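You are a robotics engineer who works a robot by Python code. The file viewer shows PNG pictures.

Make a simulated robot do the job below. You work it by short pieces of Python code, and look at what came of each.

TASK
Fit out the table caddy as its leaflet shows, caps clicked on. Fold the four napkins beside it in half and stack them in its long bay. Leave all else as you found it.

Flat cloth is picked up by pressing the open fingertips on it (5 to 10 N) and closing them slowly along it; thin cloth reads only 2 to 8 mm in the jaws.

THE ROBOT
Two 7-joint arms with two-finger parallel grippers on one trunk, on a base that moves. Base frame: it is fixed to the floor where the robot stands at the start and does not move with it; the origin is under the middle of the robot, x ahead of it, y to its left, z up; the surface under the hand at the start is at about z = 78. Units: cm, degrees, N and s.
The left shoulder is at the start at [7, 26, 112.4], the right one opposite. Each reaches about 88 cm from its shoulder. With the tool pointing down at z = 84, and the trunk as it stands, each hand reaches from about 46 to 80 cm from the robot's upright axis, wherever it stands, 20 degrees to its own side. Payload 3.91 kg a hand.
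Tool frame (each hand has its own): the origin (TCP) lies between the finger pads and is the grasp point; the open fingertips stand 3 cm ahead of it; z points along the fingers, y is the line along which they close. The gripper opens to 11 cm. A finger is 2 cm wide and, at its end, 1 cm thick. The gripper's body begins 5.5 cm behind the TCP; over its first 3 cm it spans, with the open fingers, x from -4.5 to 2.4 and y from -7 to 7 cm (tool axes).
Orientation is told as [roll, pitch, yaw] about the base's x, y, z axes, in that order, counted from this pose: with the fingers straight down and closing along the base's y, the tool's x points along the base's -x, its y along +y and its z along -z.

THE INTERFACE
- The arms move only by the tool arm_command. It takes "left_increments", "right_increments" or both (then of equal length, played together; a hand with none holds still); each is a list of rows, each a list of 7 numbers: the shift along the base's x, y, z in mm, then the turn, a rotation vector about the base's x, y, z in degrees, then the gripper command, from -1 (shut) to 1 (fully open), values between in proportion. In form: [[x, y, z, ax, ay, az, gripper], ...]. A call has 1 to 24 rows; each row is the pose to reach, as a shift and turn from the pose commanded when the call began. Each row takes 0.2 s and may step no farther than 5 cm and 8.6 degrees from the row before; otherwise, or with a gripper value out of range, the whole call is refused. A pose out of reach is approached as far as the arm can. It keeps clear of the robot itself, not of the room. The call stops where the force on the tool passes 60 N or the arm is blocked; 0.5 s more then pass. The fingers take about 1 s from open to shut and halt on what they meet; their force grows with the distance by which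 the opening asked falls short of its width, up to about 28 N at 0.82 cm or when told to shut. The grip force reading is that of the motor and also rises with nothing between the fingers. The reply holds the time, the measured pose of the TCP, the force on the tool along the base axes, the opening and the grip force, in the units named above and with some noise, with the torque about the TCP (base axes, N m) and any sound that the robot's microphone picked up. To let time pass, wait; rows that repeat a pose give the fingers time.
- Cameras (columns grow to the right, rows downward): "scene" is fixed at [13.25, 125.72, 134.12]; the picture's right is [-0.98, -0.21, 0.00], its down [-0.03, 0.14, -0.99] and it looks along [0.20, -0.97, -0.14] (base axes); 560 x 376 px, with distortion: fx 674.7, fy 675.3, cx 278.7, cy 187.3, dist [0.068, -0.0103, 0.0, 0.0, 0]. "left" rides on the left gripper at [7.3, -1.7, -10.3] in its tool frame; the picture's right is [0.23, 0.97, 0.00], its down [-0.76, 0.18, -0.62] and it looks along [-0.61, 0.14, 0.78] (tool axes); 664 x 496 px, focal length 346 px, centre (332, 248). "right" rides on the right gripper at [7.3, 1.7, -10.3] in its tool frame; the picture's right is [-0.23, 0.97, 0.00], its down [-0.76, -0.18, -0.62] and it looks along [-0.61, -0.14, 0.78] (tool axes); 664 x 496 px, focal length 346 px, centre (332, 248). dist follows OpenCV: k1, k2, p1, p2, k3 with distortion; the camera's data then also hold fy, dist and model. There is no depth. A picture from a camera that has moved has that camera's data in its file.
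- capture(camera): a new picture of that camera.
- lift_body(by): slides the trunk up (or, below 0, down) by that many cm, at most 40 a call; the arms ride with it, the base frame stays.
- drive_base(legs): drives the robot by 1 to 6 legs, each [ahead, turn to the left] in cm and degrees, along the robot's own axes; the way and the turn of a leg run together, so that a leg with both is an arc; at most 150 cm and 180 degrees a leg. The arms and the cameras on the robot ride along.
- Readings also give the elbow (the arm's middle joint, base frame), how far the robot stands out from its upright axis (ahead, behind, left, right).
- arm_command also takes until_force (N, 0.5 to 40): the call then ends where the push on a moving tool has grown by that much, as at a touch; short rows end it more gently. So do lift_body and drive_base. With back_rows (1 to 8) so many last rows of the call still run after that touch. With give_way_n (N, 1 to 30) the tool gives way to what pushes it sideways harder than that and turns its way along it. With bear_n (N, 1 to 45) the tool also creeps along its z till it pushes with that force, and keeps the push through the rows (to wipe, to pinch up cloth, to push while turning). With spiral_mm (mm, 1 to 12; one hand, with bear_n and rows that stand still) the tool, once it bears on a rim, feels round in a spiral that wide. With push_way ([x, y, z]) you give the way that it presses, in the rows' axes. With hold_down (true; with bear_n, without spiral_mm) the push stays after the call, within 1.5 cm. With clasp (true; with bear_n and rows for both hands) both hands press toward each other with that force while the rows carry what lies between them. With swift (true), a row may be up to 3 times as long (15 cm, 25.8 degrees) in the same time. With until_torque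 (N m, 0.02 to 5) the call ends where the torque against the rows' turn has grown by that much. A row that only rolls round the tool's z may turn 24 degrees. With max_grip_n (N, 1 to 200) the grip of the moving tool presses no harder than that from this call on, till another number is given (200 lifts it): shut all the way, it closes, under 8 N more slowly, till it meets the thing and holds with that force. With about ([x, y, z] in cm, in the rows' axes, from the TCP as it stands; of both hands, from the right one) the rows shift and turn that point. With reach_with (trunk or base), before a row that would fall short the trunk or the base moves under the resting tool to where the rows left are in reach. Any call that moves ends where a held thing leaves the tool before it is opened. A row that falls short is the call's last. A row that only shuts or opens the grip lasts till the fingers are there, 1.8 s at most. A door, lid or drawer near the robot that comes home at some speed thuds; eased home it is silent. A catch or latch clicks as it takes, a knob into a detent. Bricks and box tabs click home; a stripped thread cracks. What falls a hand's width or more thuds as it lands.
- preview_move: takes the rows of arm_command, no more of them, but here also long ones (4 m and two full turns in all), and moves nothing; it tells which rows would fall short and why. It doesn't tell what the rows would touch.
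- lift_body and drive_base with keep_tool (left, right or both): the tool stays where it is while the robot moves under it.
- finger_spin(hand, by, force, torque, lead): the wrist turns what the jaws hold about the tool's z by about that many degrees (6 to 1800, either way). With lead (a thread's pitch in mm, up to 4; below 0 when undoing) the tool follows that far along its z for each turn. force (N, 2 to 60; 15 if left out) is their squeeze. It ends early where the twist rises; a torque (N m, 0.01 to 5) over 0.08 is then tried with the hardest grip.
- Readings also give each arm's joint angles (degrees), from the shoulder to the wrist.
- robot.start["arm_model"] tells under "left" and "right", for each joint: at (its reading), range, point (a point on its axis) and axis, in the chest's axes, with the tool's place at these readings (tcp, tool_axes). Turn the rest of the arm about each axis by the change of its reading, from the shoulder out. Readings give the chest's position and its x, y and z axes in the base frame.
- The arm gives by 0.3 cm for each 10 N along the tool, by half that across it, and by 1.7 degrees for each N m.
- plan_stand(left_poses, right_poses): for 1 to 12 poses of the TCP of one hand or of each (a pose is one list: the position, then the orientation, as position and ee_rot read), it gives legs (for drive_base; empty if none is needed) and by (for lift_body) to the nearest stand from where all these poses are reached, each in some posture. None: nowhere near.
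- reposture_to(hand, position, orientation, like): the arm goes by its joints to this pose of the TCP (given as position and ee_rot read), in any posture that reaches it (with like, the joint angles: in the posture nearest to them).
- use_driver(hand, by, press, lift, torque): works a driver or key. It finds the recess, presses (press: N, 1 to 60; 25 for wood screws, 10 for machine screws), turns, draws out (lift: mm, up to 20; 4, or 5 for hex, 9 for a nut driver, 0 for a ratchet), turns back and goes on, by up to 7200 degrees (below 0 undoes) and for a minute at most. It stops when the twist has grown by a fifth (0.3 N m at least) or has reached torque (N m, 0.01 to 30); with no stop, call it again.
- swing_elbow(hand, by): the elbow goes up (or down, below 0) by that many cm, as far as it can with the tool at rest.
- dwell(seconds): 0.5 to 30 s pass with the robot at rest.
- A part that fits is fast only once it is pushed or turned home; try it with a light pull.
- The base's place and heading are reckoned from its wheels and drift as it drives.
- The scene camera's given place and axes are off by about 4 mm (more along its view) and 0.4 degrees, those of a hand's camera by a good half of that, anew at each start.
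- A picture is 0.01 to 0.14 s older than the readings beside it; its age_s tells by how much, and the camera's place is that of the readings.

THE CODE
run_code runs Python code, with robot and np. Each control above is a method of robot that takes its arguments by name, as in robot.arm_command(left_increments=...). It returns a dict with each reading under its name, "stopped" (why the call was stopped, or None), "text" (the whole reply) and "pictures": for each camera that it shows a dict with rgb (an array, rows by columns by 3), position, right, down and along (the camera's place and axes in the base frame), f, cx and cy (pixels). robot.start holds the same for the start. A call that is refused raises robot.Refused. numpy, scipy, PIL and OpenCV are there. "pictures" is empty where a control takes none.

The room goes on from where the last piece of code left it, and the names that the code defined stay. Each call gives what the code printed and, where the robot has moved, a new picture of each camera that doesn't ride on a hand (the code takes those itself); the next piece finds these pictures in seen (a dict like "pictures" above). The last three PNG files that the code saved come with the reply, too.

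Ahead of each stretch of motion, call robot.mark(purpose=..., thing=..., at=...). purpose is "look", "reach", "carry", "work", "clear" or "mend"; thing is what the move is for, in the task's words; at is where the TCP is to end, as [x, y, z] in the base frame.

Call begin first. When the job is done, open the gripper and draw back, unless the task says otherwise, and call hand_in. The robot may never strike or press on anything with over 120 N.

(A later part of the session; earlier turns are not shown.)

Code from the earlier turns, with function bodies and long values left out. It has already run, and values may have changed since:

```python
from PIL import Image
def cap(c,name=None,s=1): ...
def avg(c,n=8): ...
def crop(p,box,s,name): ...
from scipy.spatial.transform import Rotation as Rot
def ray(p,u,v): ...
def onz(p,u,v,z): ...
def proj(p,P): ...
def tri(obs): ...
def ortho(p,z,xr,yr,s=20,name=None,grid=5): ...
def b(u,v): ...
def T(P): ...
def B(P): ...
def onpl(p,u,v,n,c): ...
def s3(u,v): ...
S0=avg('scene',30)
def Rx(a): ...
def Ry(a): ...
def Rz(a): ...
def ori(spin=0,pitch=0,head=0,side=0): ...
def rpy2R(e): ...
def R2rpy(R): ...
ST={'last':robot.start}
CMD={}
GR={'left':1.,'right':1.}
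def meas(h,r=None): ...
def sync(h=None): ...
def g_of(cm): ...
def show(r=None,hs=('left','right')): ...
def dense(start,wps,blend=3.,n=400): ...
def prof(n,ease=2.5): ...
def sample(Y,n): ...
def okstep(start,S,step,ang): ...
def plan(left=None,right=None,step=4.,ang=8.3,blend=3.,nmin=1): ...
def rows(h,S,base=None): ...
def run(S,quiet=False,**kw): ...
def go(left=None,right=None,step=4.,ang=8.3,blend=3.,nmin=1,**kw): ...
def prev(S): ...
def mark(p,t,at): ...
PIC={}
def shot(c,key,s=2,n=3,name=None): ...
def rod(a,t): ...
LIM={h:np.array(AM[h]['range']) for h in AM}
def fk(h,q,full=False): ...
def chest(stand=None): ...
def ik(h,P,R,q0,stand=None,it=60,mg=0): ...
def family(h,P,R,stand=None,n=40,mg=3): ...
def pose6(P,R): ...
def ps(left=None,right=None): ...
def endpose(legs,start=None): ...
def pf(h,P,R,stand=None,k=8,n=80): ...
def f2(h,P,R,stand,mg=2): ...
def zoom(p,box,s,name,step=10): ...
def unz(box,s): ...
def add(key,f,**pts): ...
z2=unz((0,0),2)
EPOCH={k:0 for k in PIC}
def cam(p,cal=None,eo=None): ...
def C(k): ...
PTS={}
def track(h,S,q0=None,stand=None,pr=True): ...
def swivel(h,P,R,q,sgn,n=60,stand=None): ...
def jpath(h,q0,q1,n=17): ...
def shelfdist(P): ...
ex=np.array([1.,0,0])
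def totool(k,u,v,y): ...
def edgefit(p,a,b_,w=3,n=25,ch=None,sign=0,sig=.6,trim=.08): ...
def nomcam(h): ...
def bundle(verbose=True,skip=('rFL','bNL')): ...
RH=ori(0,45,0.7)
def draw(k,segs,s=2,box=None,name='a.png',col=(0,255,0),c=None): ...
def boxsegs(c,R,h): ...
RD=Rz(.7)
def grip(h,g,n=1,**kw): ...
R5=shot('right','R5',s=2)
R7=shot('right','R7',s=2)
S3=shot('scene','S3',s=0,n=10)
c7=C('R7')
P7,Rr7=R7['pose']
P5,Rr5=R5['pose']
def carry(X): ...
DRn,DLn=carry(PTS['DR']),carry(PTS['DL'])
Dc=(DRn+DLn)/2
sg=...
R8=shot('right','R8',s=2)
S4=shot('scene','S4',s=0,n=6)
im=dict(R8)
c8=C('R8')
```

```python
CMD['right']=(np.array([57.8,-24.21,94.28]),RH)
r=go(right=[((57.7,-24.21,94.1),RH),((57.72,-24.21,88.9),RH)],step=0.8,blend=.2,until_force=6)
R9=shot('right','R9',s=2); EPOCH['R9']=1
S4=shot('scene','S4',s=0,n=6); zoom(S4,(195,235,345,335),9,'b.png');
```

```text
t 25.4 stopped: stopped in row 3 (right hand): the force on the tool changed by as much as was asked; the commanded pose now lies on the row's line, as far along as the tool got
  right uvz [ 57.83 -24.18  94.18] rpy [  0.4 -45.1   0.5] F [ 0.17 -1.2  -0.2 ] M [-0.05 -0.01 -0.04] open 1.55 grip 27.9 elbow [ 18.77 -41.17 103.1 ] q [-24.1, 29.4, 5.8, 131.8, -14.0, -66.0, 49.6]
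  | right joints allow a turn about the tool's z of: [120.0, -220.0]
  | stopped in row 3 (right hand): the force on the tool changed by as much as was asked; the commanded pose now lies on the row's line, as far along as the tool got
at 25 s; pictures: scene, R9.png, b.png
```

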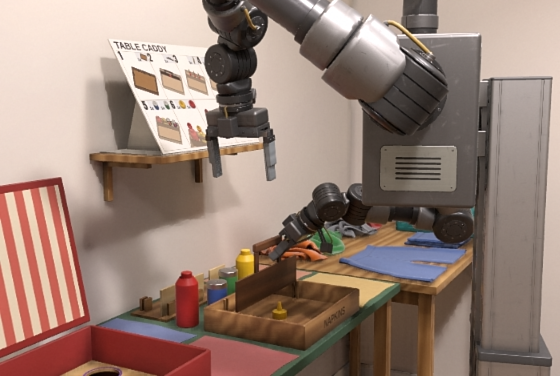

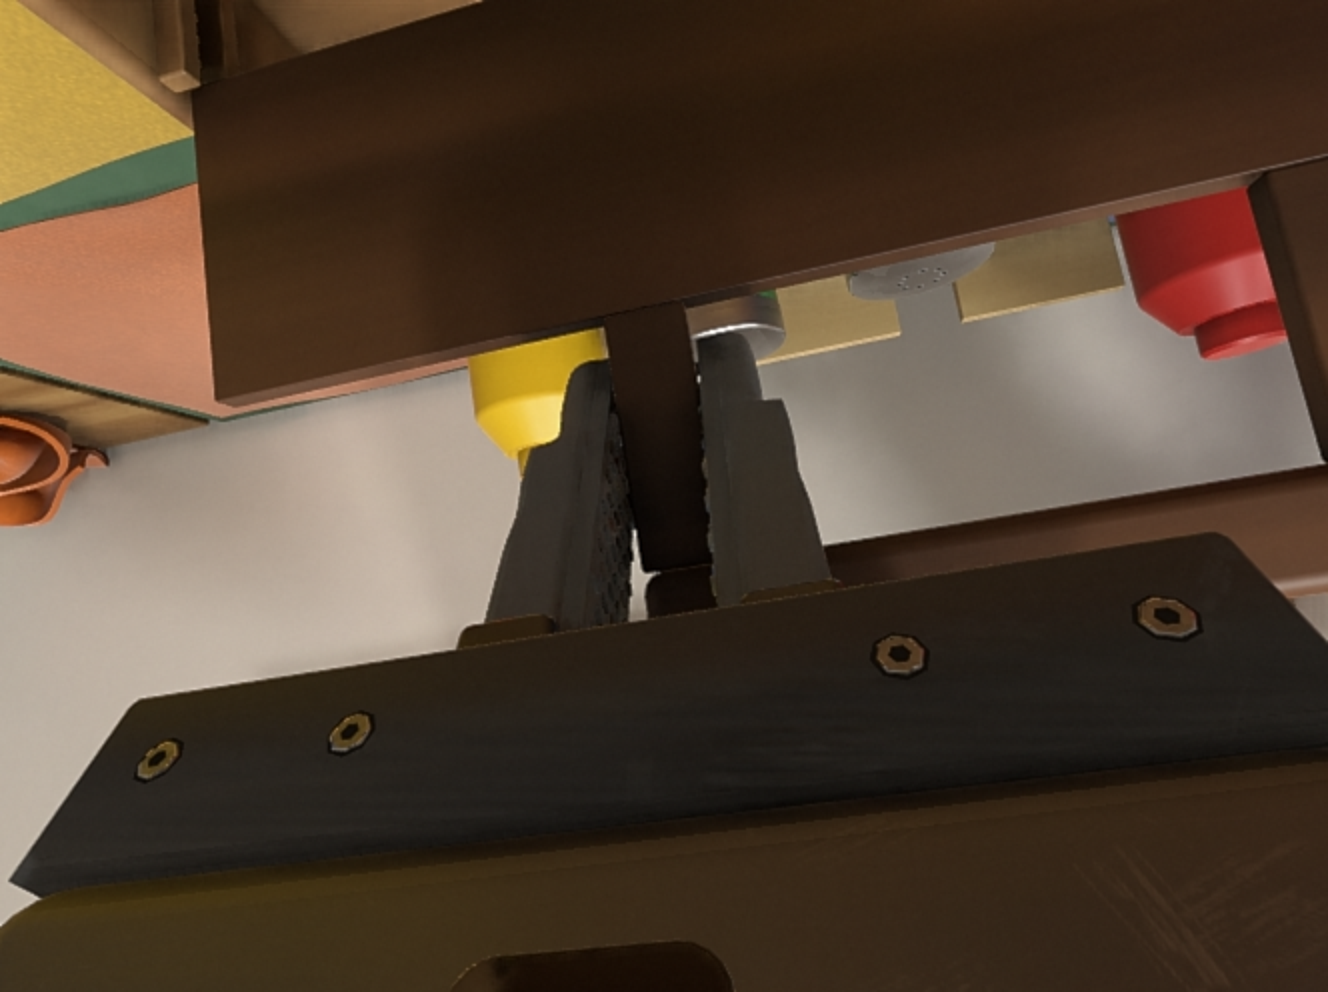

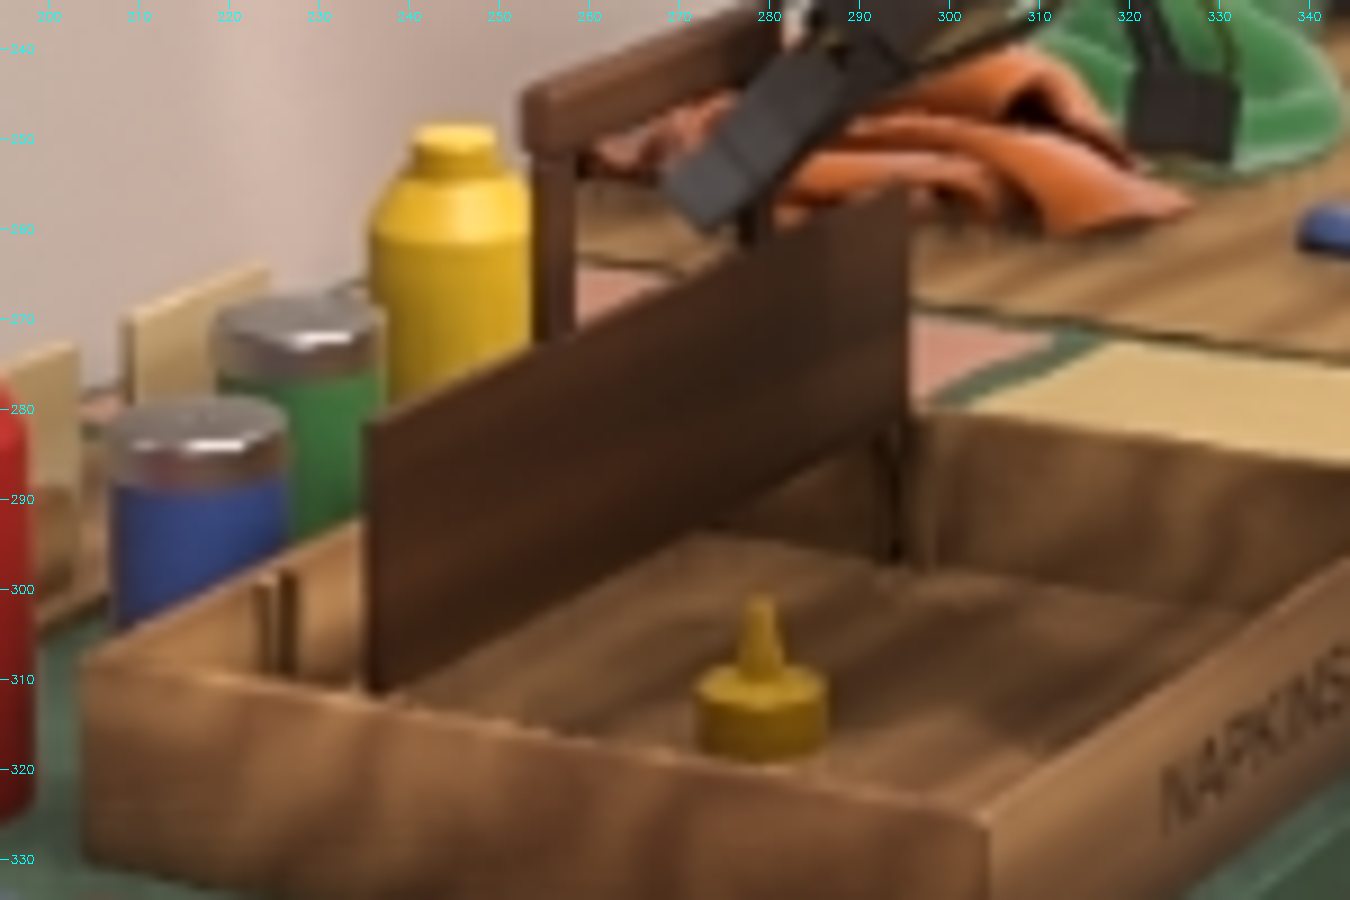

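```python
CMD['right']=(np.array([57.7,-24.21,94.18]),RH)
r=go(right=[((57.72,-24.38,94.2),RH),((57.74,-24.38,88.9),RH)],step=0.8,blend=.15,until_force=7)
R9=shot('right','R9',s=2); EPOCH['R9']=1
S4=shot('scene','S4',s=0,n=6); zoom(S4,(195,235,345,335),9,'b.png');
```

```text
t 26.6 stopped: stopped in row 3 (right hand): the force on the tool changed by as much as was asked; the commanded pose now lies on the row's line, as far along as the tool got
  right uvz [ 57.9  -24.22  93.89] rpy [  0.6 -45.    0.2] F [-0.13  0.07 -1.  ] M [-0.08 -0.    0.  ] open 1.55 grip 28.3 elbow [ 18.59 -40.91 102.99] q [-24.2, 28.9, 6.1, 131.3, -13.6, -65.5, 48.8]
  | right joints allow a turn about the tool's z of: [120.0, -220.0]
  | stopped in row 3 (right hand): the force on the tool changed by as much as was asked; the commanded pose now lies on the row's line, as far along as the tool got
at 27 s; pictures: scene, R9.png, b.png
```

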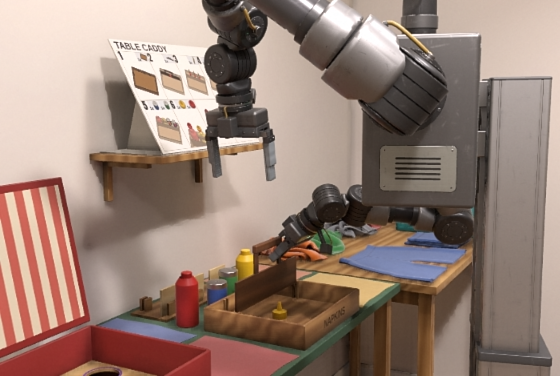

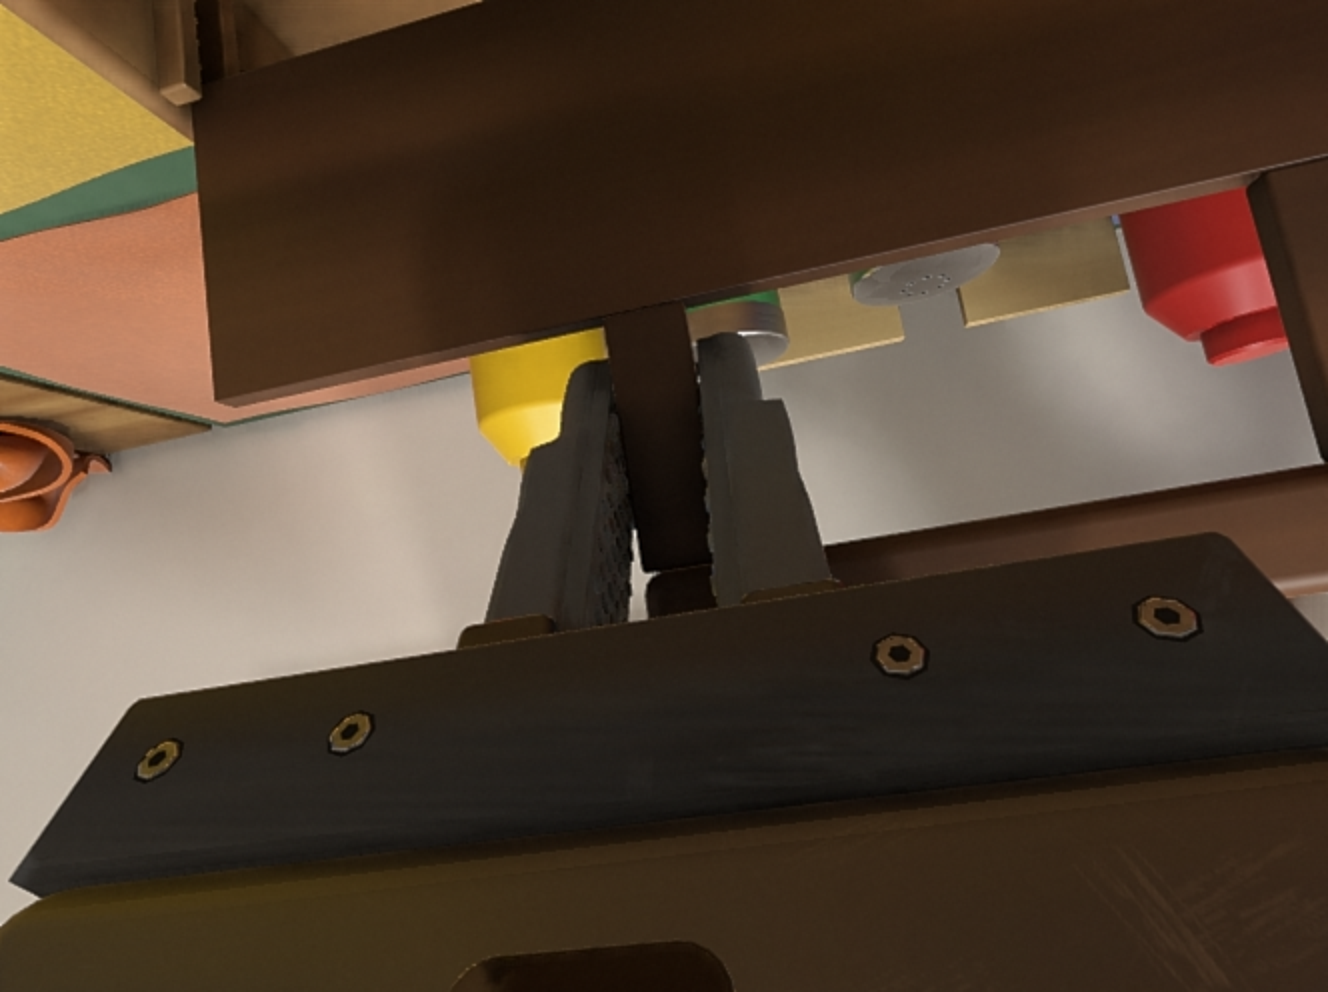

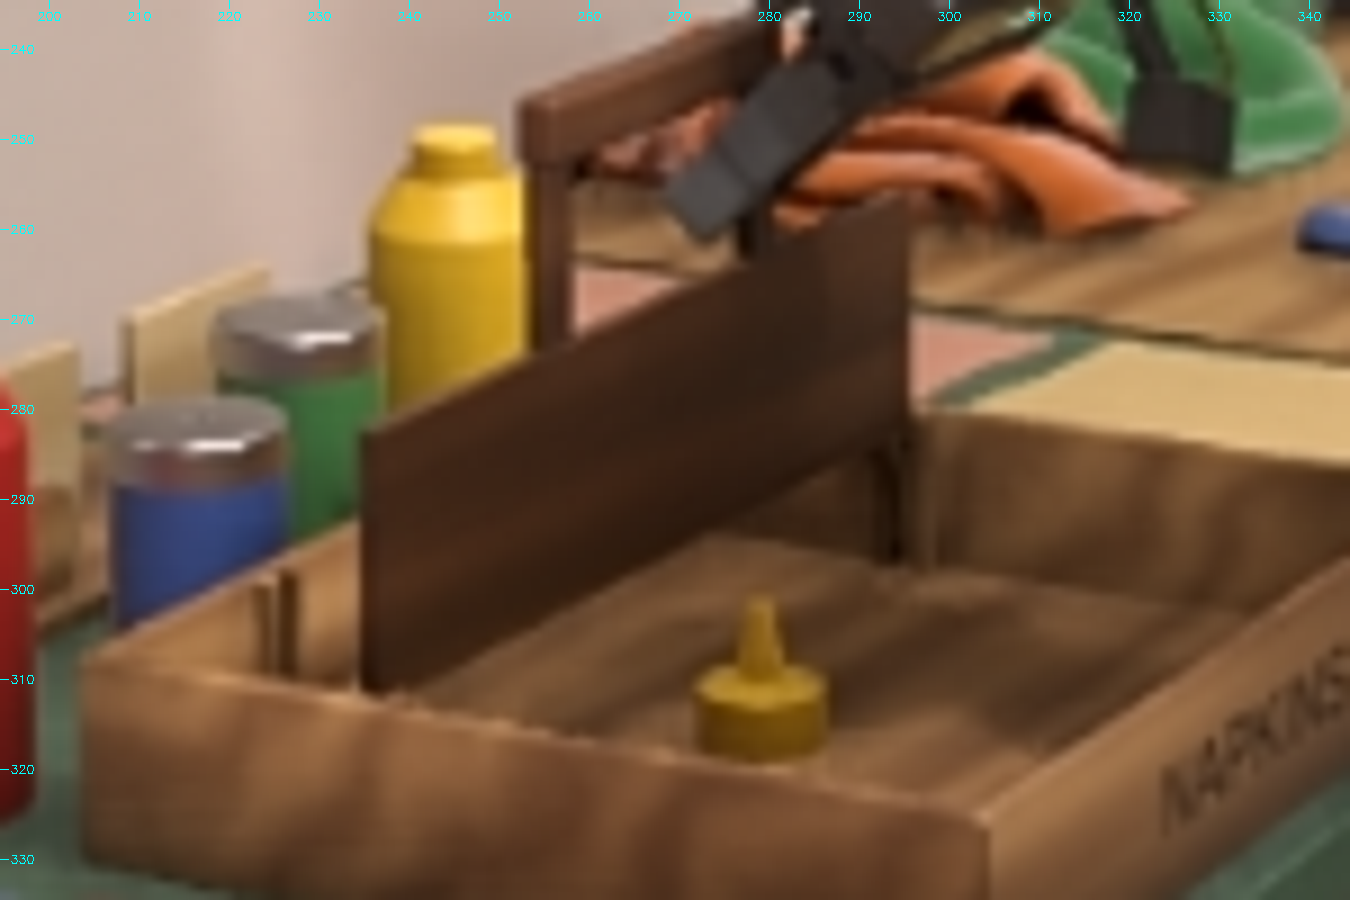

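```python
im=dict(R9); im['rgb']=np.clip((R9['rgb']/255.)**.6*300,0,255).astype(np.uint8)
zoom(im,(60,10,160,80),12,'a.png'); zA=unz((60,10),12)
S4=shot('scene','S4',s=0,n=25)
ims=[zoom(p,(224,296,250,320),20,None,step=2) for p in (S0,S3,S4)]
Image.fromarray(np.hstack(ims)).save('b.png')
r=robot.dwell(seconds=.5); ST['last']=r; show(r,('right',))
```

```text
t 27.1 stopped: None
  right uvz [ 57.91 -24.26  93.84] rpy [  0.5 -44.9   0.7] F [-0.44  0.07 -0.8 ] M [-0.04  0.09 -0.02] open 1.55 grip 28.0 elbow [ 18.83 -41.36 103.2 ] q [-24.2, 29.7, 5.9, 131.1, -14.6, -65.2, 50.2]
at 27 s; pictures: scene, a.png, b.png
```

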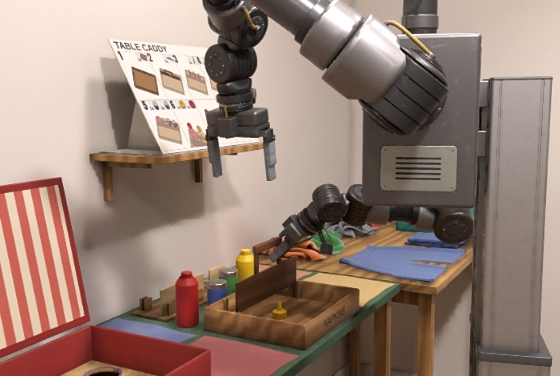

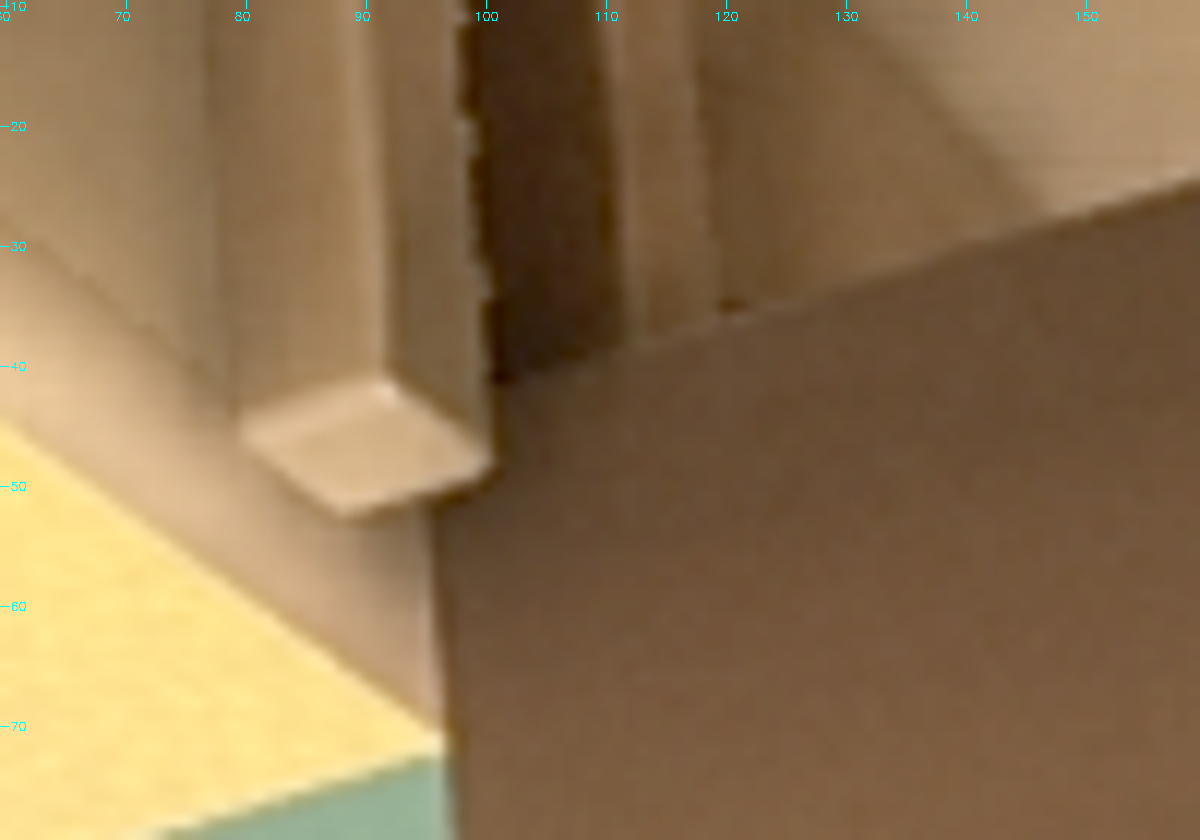

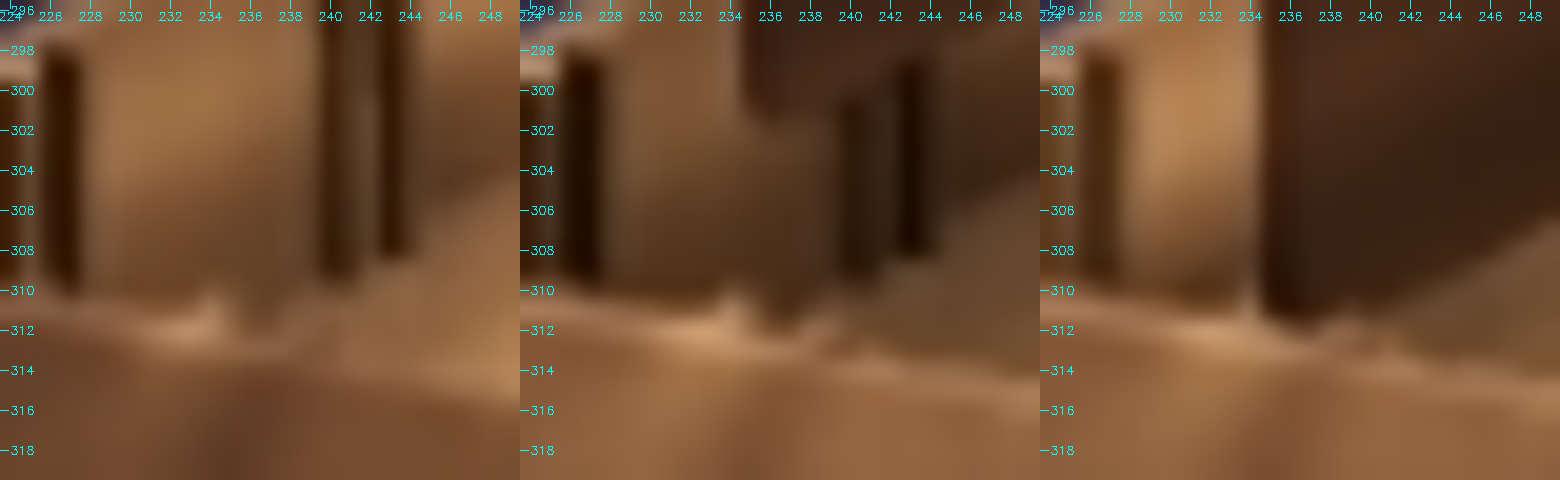

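```python
sync('right')
r=go(right=[((57.83,-24.32,93.7),RH),((57.8,-24.32,88.9),RH)],step=0.6,blend=.15,until_force=12)
R9=shot('right','R9',s=2); EPOCH['R9']=1
S4=shot('scene','S4',s=0,n=6); zoom(S4,(195,235,345,335),9,'b.png');
```

```text
t 30.2 stopped: stopped in row 11 (right hand): the force on the tool changed by as much as was asked; the commanded pose now lies on the row's line, as far along as the tool got
  right uvz [ 57.75 -24.32  89.56] rpy [  0.  -45.4   0.5] F [ 0.89 -1.5   0.6 ] M [ 0.15 -0.07  0.07] open 1.55 grip 27.9 elbow [ 15.54 -36.21 100.8 ] q [-25.0, 19.9, 5.9, 124.4, -2.0, -57.9, 29.9]
  | right joints allow a turn about the tool's z of: [150.0, -220.0]
  | stopped in row 11 (right hand): the force on the tool changed by as much as was asked; the commanded pose now lies on the row's line, as far along as the tool got
at 30 s; pictures: scene, R9.png, b.png
```

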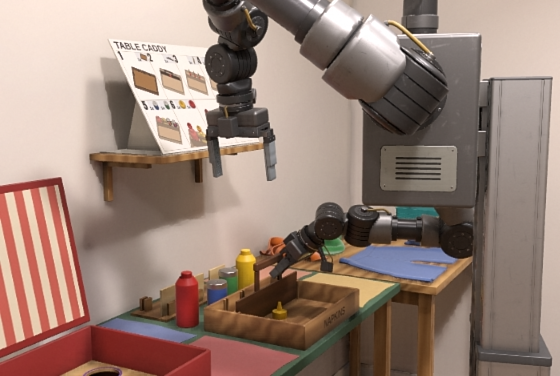

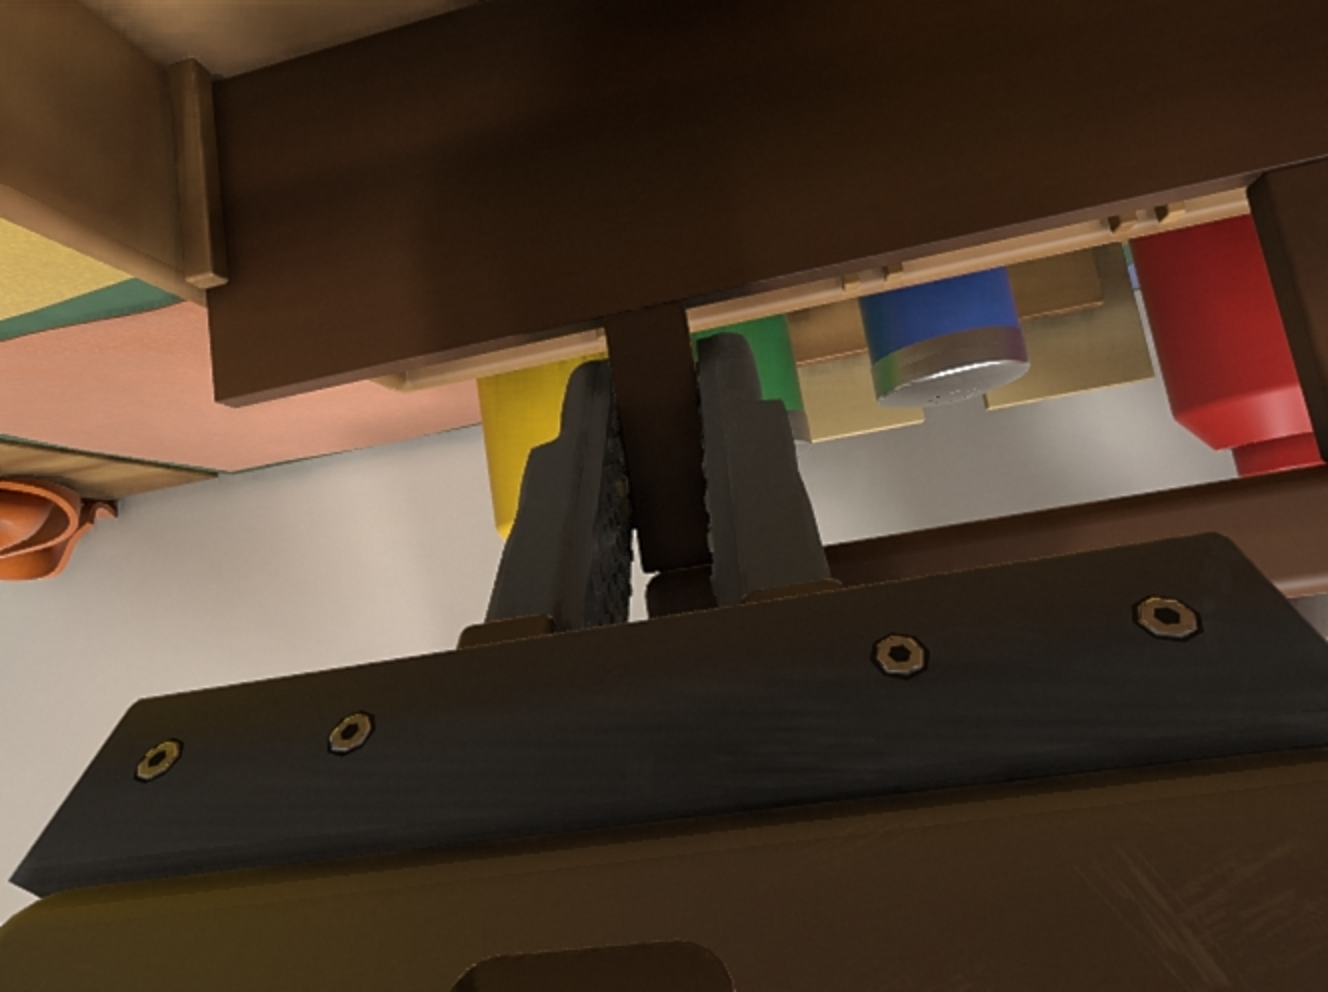

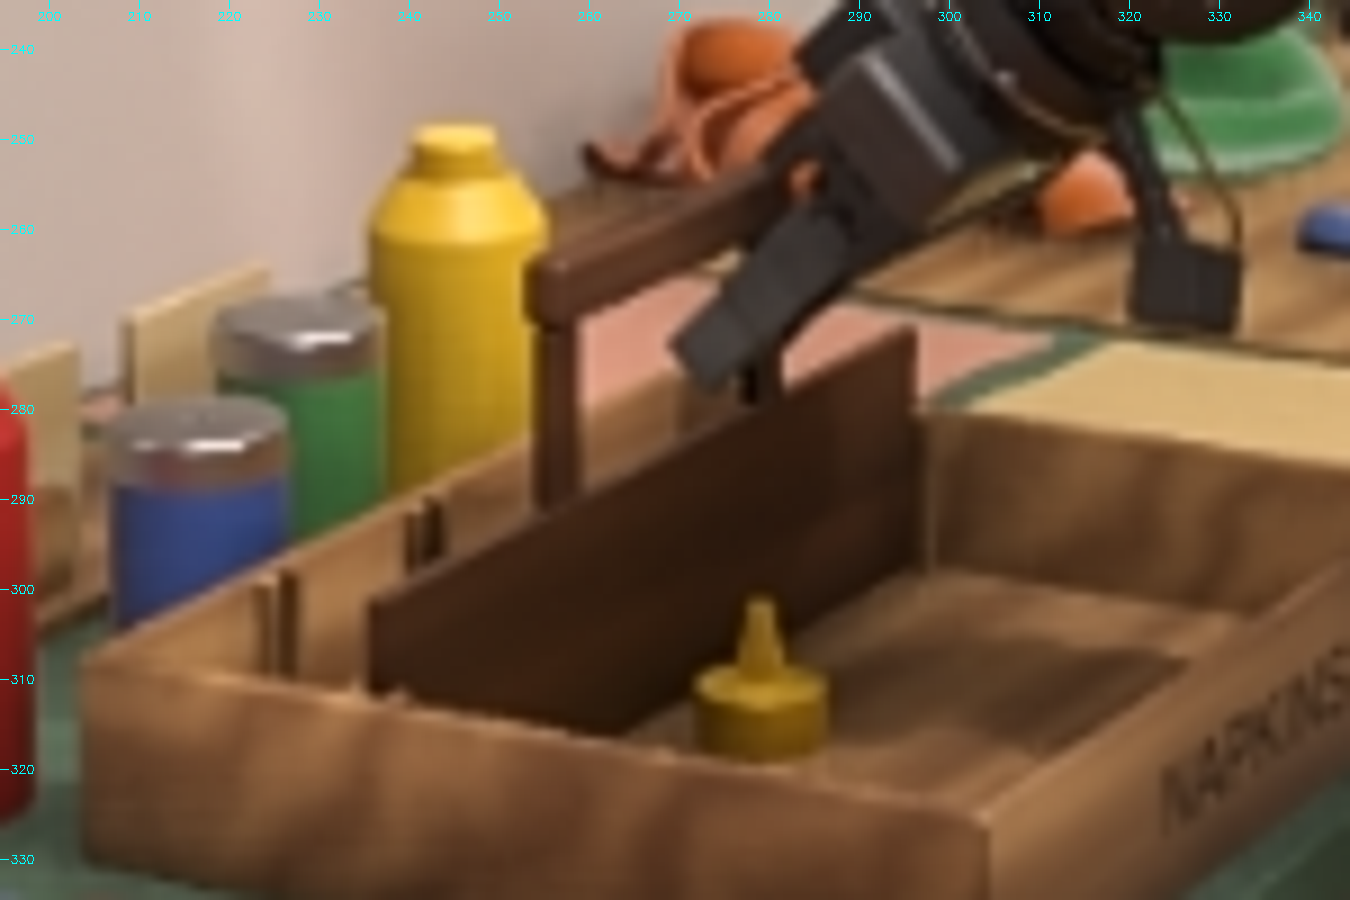

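```python
RD=Rz(.68)
def sbox(c,h,R=np.eye(3)):
    c=np.array(c,float);h=np.array(h,float)
    def f(X):
        d=np.abs((X-c)@R)-h; return np.linalg.norm(np.maximum(d,0),axis=1)+np.minimum(d.max(1),0)
    return f
def scyl(c,r,z0,z1):
    def f(X):
        d=np.c_[np.hypot(X[:,0]-c[0],X[:,1]-c[1])-r,np.abs(X[:,2]-(z0+z1)/2)-(z1-z0)/2]; return np.linalg.norm(np.maximum(d,0),axis=1)+np.minimum(d.max(1),0)
    return f
def union(*fs): return lambda X: np.min([f(X) for f in fs],0)
def sbottle(c,top,capped=False):
    fs=[scyl(c,2.55,top-13.1,top-3.3),scyl(c,2.1,top-4,top-2.3),scyl(c,1.6,top-4,top-1.4),scyl(c,1.25,top-2,top)]
    if capped: fs+=[scyl(c,1.85,top-1.5,top+.4),scyl(c,.6,top,top+2.7)]
    return union(*fs)
SC=np.array([58.13,-18.42,0])
def tb(du,dv,z,h): return sbox(SC+RD@[du,dv,0]+[0,0,z],h,RD)
W={'shelf':union(sbox((83,-19.5,119.5),(11,25.5,.85)),sbox((86,0,117.8),(8,1.2,.9)),sbox((86,-37.5,117.8),(8,2,.9)),sbox((86,-22,134),(10,23,14))),
   'wall':sbox((103.3,0,100),(10,200,100)),'table':sbox((66,-18,76.4),(27.5,45,2)),
   'red':sbottle((72.84,-4.3),91.5),'yellow':sbottle((72.38,-30.62),91.5),'green':scyl((73.15,-22.95),2.55,78,88),'blue':scyl((71.5,-15.2),2.55,78,87),
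   'tray':union(tb(8.4,0,81.4,(.35,15.9,3)),tb(-18.4,0,81.4,(.35,15.9,3)),tb(-5,15.5,81.4,(13.7,.35,3)),tb(-5,-15.5,81.4,(13.7,.35,3)),tb(-5,0,78.9,(13.7,15.9,.45))),
   'long':tb(0,0,83,(.3,15,3.65)),'handle':union(tb(0,0,92.7,(.62,6.6,.95)),tb(0,5.85,89,(.3,.8,3)),tb(0,-5.85,89,(.3,.8,3))),
   'redbox':sbox((60,55,84.5),(19,24,6.5))}
DC={1:np.array([80.42,-7.4,86.25]),2:np.array([80.55,-17.9,86.25]),3:np.array([80.66,-28.38,86.25])}
for i in DC: W['d%d'%i]=sbox(DC[i]-[0,0,3.45],(.27,3.76,3.45),RD)
W['pegs']=union(*[sbox(DC[i]*[1,1,0]+[s*.65,0,80.7],(.25,1.9,1.5),RD) for i in DC for s in(-1,1)],sbox((87.9,-28.6,80.7),(1,1,1.5)),sbox((87.7,-7,80.7),(1,1,1.5)))
def gridbox(lo,hi,d=.5):
    ax=[np.linspace(a,b_,max(2,int((b_-a)/d)+1)) for a,b_ in zip(lo,hi)]; G_=np.stack(np.meshgrid(*ax,indexing='ij'),-1).reshape(-1,3)
    return G_[(np.isclose(G_,lo)|np.isclose(G_,hi)).any(1)]
def cylpts(r,z0,z1,n=20,m=5): return np.array([[r*np.cos(a),r*np.sin(a),z] for a in np.linspace(0,2*np.pi,n,endpoint=False) for z in np.linspace(z0,z1,m)])
def handpts(h,op):
    s=1 if h=='right' else -1; o=op/2
    f=np.vstack([gridbox((-1,o,.5),(1,o+.95,2.55)),gridbox((-1,o,-3),(1,o+1.5,.5)),gridbox((-1.3,o,-5.5),(1.3,o+1.6,-3))])
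    return dict(fing=np.vstack([f,f*[1,-1,1]]),body=np.vstack([gridbox((-2.4,-5.9,-9.8),(2.4,5.9,-5.5),.8),gridbox((-4.5,-3,-9.8),(-2.4,3,-5.5),.8),cylpts(3.4,-16,-10)]),
      cam=np.vstack([gridbox((6.3,1.7*s-1.5,-12.6),(9.4,1.7*s+1.5,-9.4),.8),gridbox((3,1.2*s-.8,-13),(7,1.2*s+.8,-11.5),.8)]))
def check(h,S,held=None,skip=(),thr=2.,arm=True,q0=None,stand=None):
    best={}; o=track(h,S,q0,stand,pr=False) if arm else None
    SS=[(CMD[h][0],CMD[h][1],GR[h])]+S[h] if q0 is None else S[h]
    def upd(k,d,i):
        if d<best.get(k,(thr,))[0]: best[k]=(round(float(d),1),i)
    for i,(a,b_) in enumerate(zip(SS[:-1],SS[1:])):
        for s in(.5,1):
            P=a[0]*(1-s)+b_[0]*s; R=Rot.from_rotvec(Rot.from_matrix(b_[1]@a[1].T).as_rotvec()*s).as_matrix()@a[1]
            parts=handpts(h,held[1] if held else ((a[2]*(1-s)+b_[2]*s)+1)*5.5)
            if held: parts['held']=held[0]
            for n,X in parts.items():
                Y=X@R.T+P
                for w,f in W.items():
                    if w not in skip: upd((n,w),f(Y).min(),i)
    if arm:
        for i,(q,e,pts) in enumerate(o):
            for n,X,r in (('wrist',pts[5:6],5.5),('j5',pts[4:5],5.8),('fore',np.linspace(pts[3],pts[4],8),4.5),('elbow',pts[3:4],7.5)):
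                for w,f in W.items(): upd((n,w),f(X).min()-r,i)
        print('ik err max %.2f'%max(x[1] for x in o),'end q',o[-1][0].round(0),'elbow',o[-1][2][3].round(0))
    print('rows',len(S[h]),'close:',{k:v for k,v in sorted(best.items(),key=lambda x:x[1])})
    return o
LEAN=8
def dpick(i): 
    R=Rz(90.68)@ori(0,LEAN); return DC[i]+RD@[0,1.0,-.45],R
sync('right')
Pk,Rk=dpick(3)
def lean(p,R): return Ry(-p)@R
g3=g_of(3.2)
S=plan(right=[((57.4,-24.32,89.9),RH,g_of(4.2)),((54.6,-24.3,93.2),RH,g_of(4.2)),((56,-24.5,98.5),ori(5,47),g3),((64,-25.5,98.5),ori(25,42),g3),((74,-26.5,95.5),lean(28,Rz(60)@ori(0,5)),g3),(Pk+[-1,0,5.7],lean(10,Rk),g3),(Pk+[0,0,4.2],Rk,g3)],blend=1.5)
o=check('right',S); track('right',S); prev(S)
```

```text
ik err max 0.02 end q [ 68.  33. -64.  13. -76.  -9.  -9.] elbow [ 59. -28. 123.]
rows 18 close: {('j5', 'shelf'): (-4.4, 14), ('fore', 'shelf'): (-4.0, 17), ('fing', 'handle'): (0.0, 1), ('fing', 'long'): (0.9, 0), ('fing', 'd3'): (1.7, 17)}
   [ 56.8 -24.3  90.6] q [-26.  21.   6. 127.  -3. -60.  32.] err 0.00 elb [ 15. -37. 101.] j5 [ 37. -28. 103.]
   [ 57.7 -24.7  98.5] q [-22.  55.  -9. 138.  -9. -71.  66.] err 0.01 elb [ 27. -51. 113.] j5 [ 41. -32. 112.]
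   [ 65.7 -25.7  98. ] q [ 20.  69. -39. 124. -50. -57.  94.] err 0.00 elb [ 41. -51. 121.] j5 [ 54. -31. 118.]
   [ 73.9 -26.5  95.5] q [ 33.  62. -41. 101. -58. -38.  57.] err 0.00 elb [ 45. -47. 119.] j5 [ 63. -33. 118.]
   [ 77.6 -27.1  93. ] q [ 45.  55. -46.  77. -68. -24.  30.] err 0.00 elb [ 49. -43. 119.] j5 [ 71. -34. 117.]
   [ 80.6 -27.4  90. ] q [ 68.  33. -64.  13. -76.  -9.  -9.] err 0.01 elb [ 59. -28. 123.] j5 [ 80. -32. 116.]
18 rows: every row is in reach
at 30 s; pictures: scene
```

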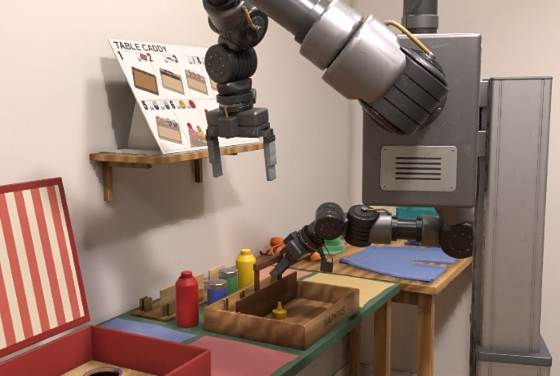

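```python
def fine(h,path,q,stand=None,k=0.,qn=None,wt=None,d=.5):
    "path: list of (P,R); min-norm tracking in small steps, optional null-space pull"
    c,Rc=chest(stand); q=np.array(q,float); out=[]; lo,hi=LIM[h][:,0]+1,LIM[h][:,1]-1
    p,r=fk(h,q); a=(p@Rc.T+c,Rc@r); wt=np.ones(7) if wt is None else np.array(wt,float)
    for b_ in path:
        rv=Rot.from_matrix(b_[1]@a[1].T).as_rotvec(); n=max(1,int(max(np.linalg.norm(b_[0]-a[0]),np.linalg.norm(rv)*25)/d))
        for s in np.arange(1,n+1)/n:
            P=a[0]*(1-s)+np.array(b_[0])*s; R=Rot.from_rotvec(rv*s).as_matrix()@a[1]
            if k:
                p,r,pts,ax=fk(h,q,True); J=np.vstack([np.cross(ax,p-pts).T,ax.T*20]); nv=np.linalg.svd(J)[2][-1]
                q=q+nv*(nv@((qn-q)*wt))*k/n
            q,e,pts=ik(h,P,R,q,stand,mg=1,it=15)
        out.append((q,e,pts)); a=(np.array(b_[0],float),b_[1])
    return out
def lin(a,b_,n,R=None): return [(np.array(a)*(1-s)+np.array(b_)*s,RH) for s in np.arange(1,n+1)/n]
MV=[([-21.4,45.2,-1.1,135.7,-22.2,-70.9,74.6],lin((58,-24.4,97),(74,-23.7,97.5),6)+lin((74,-23.7,97.5),(82.3,-23.65,94.2),4),[22.8,44.5,-23.0,89.0,-31.1,-51.5,76.2]),
([22.8,44.5,-23.0,89.0,-31.1,-51.5,76.2],lin((82.3,-23.65,94.2),(87.45,-23.56,89.55),7),[30.0,38.9,-29.0,69.6,-21.3,-41.6,65.2]),
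([30.0,38.9,-29.0,69.6,-21.3,-41.6,65.2],lin((87.45,-23.56,89.55),(87.45,-23.56,93.85),12),[31.2,41.2,-26.3,75.7,-28.9,-46.5,70.3]),
([31.2,41.2,-26.3,75.7,-28.9,-46.5,70.3],[(np.array(P),R) for P,R in [((82,-23.7,98.5),ori(0,50,.7)),((75.5,-23.9,103.9),ori(0,52,.7)),((66,-24.1,103.9),ori(0,47,.7)),((57.78,-24.21,96.8),RH)]],[-21.7,44.8,-0.8,135.7,-22.7,-69.9,74.1]),
([-21.7,44.8,-0.8,135.7,-22.7,-69.9,74.1],lin((57.78,-24.21,96.8),(57.8,-24.2,94.28),8),[-23.9,30.1,5.6,131.9,-14.6,-66.3,50.7]),
([-24.2,29.7,5.9,131.1,-14.6,-65.2,50.2],lin((57.9,-24.26,93.84),(57.8,-24.32,89.56),14),[-25.0,19.9,5.9,124.4,-2.0,-57.9,29.9])]
for q0,path,q1 in MV:
    o=fine('right',path,q0); print(o[-1][0].round(0),np.array(q1).round(0),'elbow z',o[-1][2][3][2].round(1))
Pk,Rk=dpick(3)
for z in (128,134.3,138):
    st=(8.73,2.7,17.5,z); print('trunk',z)
    for PP in (Pk,Pk+[0,0,3.5]):
        f=family('right',PP,Rk,st,n=120); f=sorted(f,key=lambda x:x[1][4][2]); print(PP)
        for i in sorted(set(np.linspace(0,len(f)-1,7).astype(int))): print('   q',f[i][0].round(0),'elbow',f[i][1][3].round(0),'j5',f[i][1][4].round(1))
```

```text
[ 23.  45. -24.  89. -31. -52.  77.] [ 23.  44. -23.  89. -31. -52.  76.] elbow z 110.1
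[ 30.  39. -30.  69. -21. -42.  66.] [ 30.  39. -29.  70. -21. -42.  65.] elbow z 109.5
[ 31.  41. -25.  76. -29. -47.  69.] [ 31.  41. -26.  76. -29. -46.  70.] elbow z 110.4
[-19.  32.  13. 136. -50. -70.  82.] [-22.  45.  -1. 136. -23. -70.  74.] elbow z 103.4
[-24.  29.   6. 132. -14. -66.  50.] [-24.  30.   6. 132. -15. -66.  51.] elbow z 103.1
[-25.  21.   6. 124.  -3. -58.  32.] [-25.  20.   6. 124.  -2. -58.  30.] elbow z 101.1
trunk 128
[ 80.65 -27.38  85.8 ]
   q [  43.   17.   40.   51.  -47. -102.  -66.] elbow [ 52. -24. 104.] j5 [ 73.8 -32.9 102.6]
   q [  52.   15.   16.   38.   70.  -94. -165.] elbow [ 55. -21. 108.] j5 [ 78.5 -22.6 105.1]
   q [ 88.  19. 144.  49.  52.  26. 118.] elbow [ 61. -23. 124.] j5 [ 77.7 -32.6 111.3]
   q [  90.   39. -143.   55.  -35.   33.   49.] elbow [ 59. -32. 125.] j5 [ 77.5 -28.3 111.5]
   q [ 67.  37. -57.  24. -80. -15.  -4.] elbow [ 58. -31. 117.] j5 [ 80.6 -33.1 111.7]
   q [ 68.  38. -65.  27. -79.  -9.   0.] elbow [ 58. -31. 117.] j5 [ 80.7 -32.3 112. ]
   q [ 75.  16. 101.  27.  78.  -8. 152.] elbow [ 60. -23. 119.] j5 [ 81.1 -30.2 112.4]
[ 80.65 -27.38  89.3 ]
   q [  51.   21.   46.   40.  -78. -107.  -39.] elbow [ 55. -26. 108.] j5 [ 76.1 -35.5 105. ]
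   q [  41.   15.   27.   64.    1. -108. -104.] elbow [ 51. -23. 102.] j5 [ 73.5 -28.  105.9]
   q [  52.   19.    3.   39.   78. -107. -168.] elbow [ 56. -23. 109.] j5 [ 79.  -22.5 106.9]
   q [ 94.  18. 144.  56.  50.  28. 114.] elbow [ 61. -22. 128.] j5 [ 77.4 -32.5 114.7]
   q [  91.   42. -131.   56.  -50.   28.   40.] elbow [ 59. -34. 126.] j5 [ 78.3 -28.2 115.3]
   q [ 72.  42. -73.  37. -81.  -4.   9.] elbow [ 58. -33. 119.] j5 [ 80.8 -31.7 115.7]
   q [ 77.  43. -90.  43. -74.   8.  17.] elbow [ 58. -34. 121.] j5 [ 80.4 -30.1 115.9]
trunk 134.3
[ 80.65 -27.38  85.8 ]
   q [ 40.  17.  31.  46. -19. -90. -88.] elbow [ 51. -24. 108.] j5 [ 72.9 -30.4 104.5]
   q [  44.   13.   26.   42.   34.  -88. -135.] elbow [ 52. -21. 110.] j5 [ 75.1 -24.7 105.7]
   q [ 60.  30. -14.   5. -60. -48. -41.] elbow [ 57. -29. 120.] j5 [ 76.9 -35.1 109.1]
   q [ 72.  24. 144.  22.  58.  27. 134.] elbow [ 58. -27. 122.] j5 [ 78.2 -33.5 111.1]
   q [  67.   24. -116.    5.  -60.   39.   12.] elbow [ 58. -22. 119.] j5 [ 79.6 -26.2 111.3]
   q [  69.   29. -108.   16.  -61.   29.   13.] elbow [ 58. -25. 121.] j5 [ 79.8 -27.4 111.9]
   q [  69.   31. -109.   22.  -58.   27.   17.] elbow [ 58. -27. 121.] j5 [ 79.6 -27.6 111.9]
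[ 80.65 -27.38  89.3 ]
   q [ 40.  16.  34.  52. -26. -97. -83.] elbow [ 51. -24. 109.] j5 [ 73.1 -30.9 107. ]
   q [  52.   13.   26.   34.   64.  -85. -163.] elbow [ 55. -20. 114.] j5 [ 78.3 -22.8 109.8]
   q [ 83.  20. 144.  42.  53.  26. 122.] elbow [ 60. -24. 127.] j5 [ 77.9 -32.8 114.8]
   q [  85.   37. -143.   51.  -32.   34.   49.] elbow [ 59. -31. 129.] j5 [ 77.4 -28.2 114.9]
   q [  75.   38. -107.   37.  -61.   21.   21.] elbow [ 58. -31. 125.] j5 [ 79.7 -28.5 115.6]
   q [ 71.  37. -95.  30. -67.  14.  12.] elbow [ 58. -30. 124.] j5 [ 80.3 -29.3 115.8]
   q [ 69.  35. -84.  23. -72.   7.   4.] elbow [ 58. -29. 123.] j5 [ 80.6 -30.1 115.9]
trunk 138
[ 80.65 -27.38  85.8 ]
   q [ 41.  19.  28.  35. -17. -81. -89.] elbow [ 51. -25. 113.] j5 [ 73.  -30.4 105.8]
   q [  45.   14.   30.   33.   24.  -79. -128.] elbow [ 53. -22. 114.] j5 [ 74.6 -25.7 106.7]
   q [  51.   14.   36.   23.   38.  -71. -143.] elbow [ 55. -22. 117.] j5 [ 76.2 -24.6 107.9]
   q [ 55.  28.   3.   5. -42. -57. -61.] elbow [ 56. -28. 121.] j5 [ 75.  -33.8 108.3]
   q [  62.   22. -132.    5.  -42.   50.   32.] elbow [ 56. -22. 119.] j5 [ 77.5 -25.7 110.2]
   q [  65.   26. -129.   15.  -42.   43.   32.] elbow [ 57. -24. 122.] j5 [ 77.9 -26.4 110.8]
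   q [  69.   30. -135.   27.  -34.   40.   42.] elbow [ 58. -27. 124.] j5 [ 77.3 -27.2 111. ]
[ 80.65 -27.38  89.3 ]
   q [ 40.  17.  31.  45. -23. -89. -84.] elbow [ 51. -25. 112.] j5 [ 73.  -30.9 108.1]
   q [  49.   13.   30.   33.   48.  -81. -150.] elbow [ 54. -21. 116.] j5 [ 76.8 -23.7 110.3]
   q [  58.   14.   43.   20.   59.  -65. -164.] elbow [ 57. -21. 121.] j5 [ 78.7 -23.8 112.3]
   q [ 59.  30. -13.   5. -59. -49. -42.] elbow [ 57. -29. 124.] j5 [ 76.8 -35.1 112.6]
   q [  79.   34. -143.   43.  -28.   36.   50.] elbow [ 59. -30. 129.] j5 [ 77.1 -28.1 114.7]
   q [  72.   34. -118.   30.  -51.   30.   26.] elbow [ 58. -28. 126.] j5 [ 78.9 -27.6 115.3]
   q [  69.   30. -110.   20.  -58.   28.   16.] elbow [ 58. -26. 125.] j5 [ 79.6 -27.5 115.4]
at 30 s; pictures: none, as the robot has not moved
```

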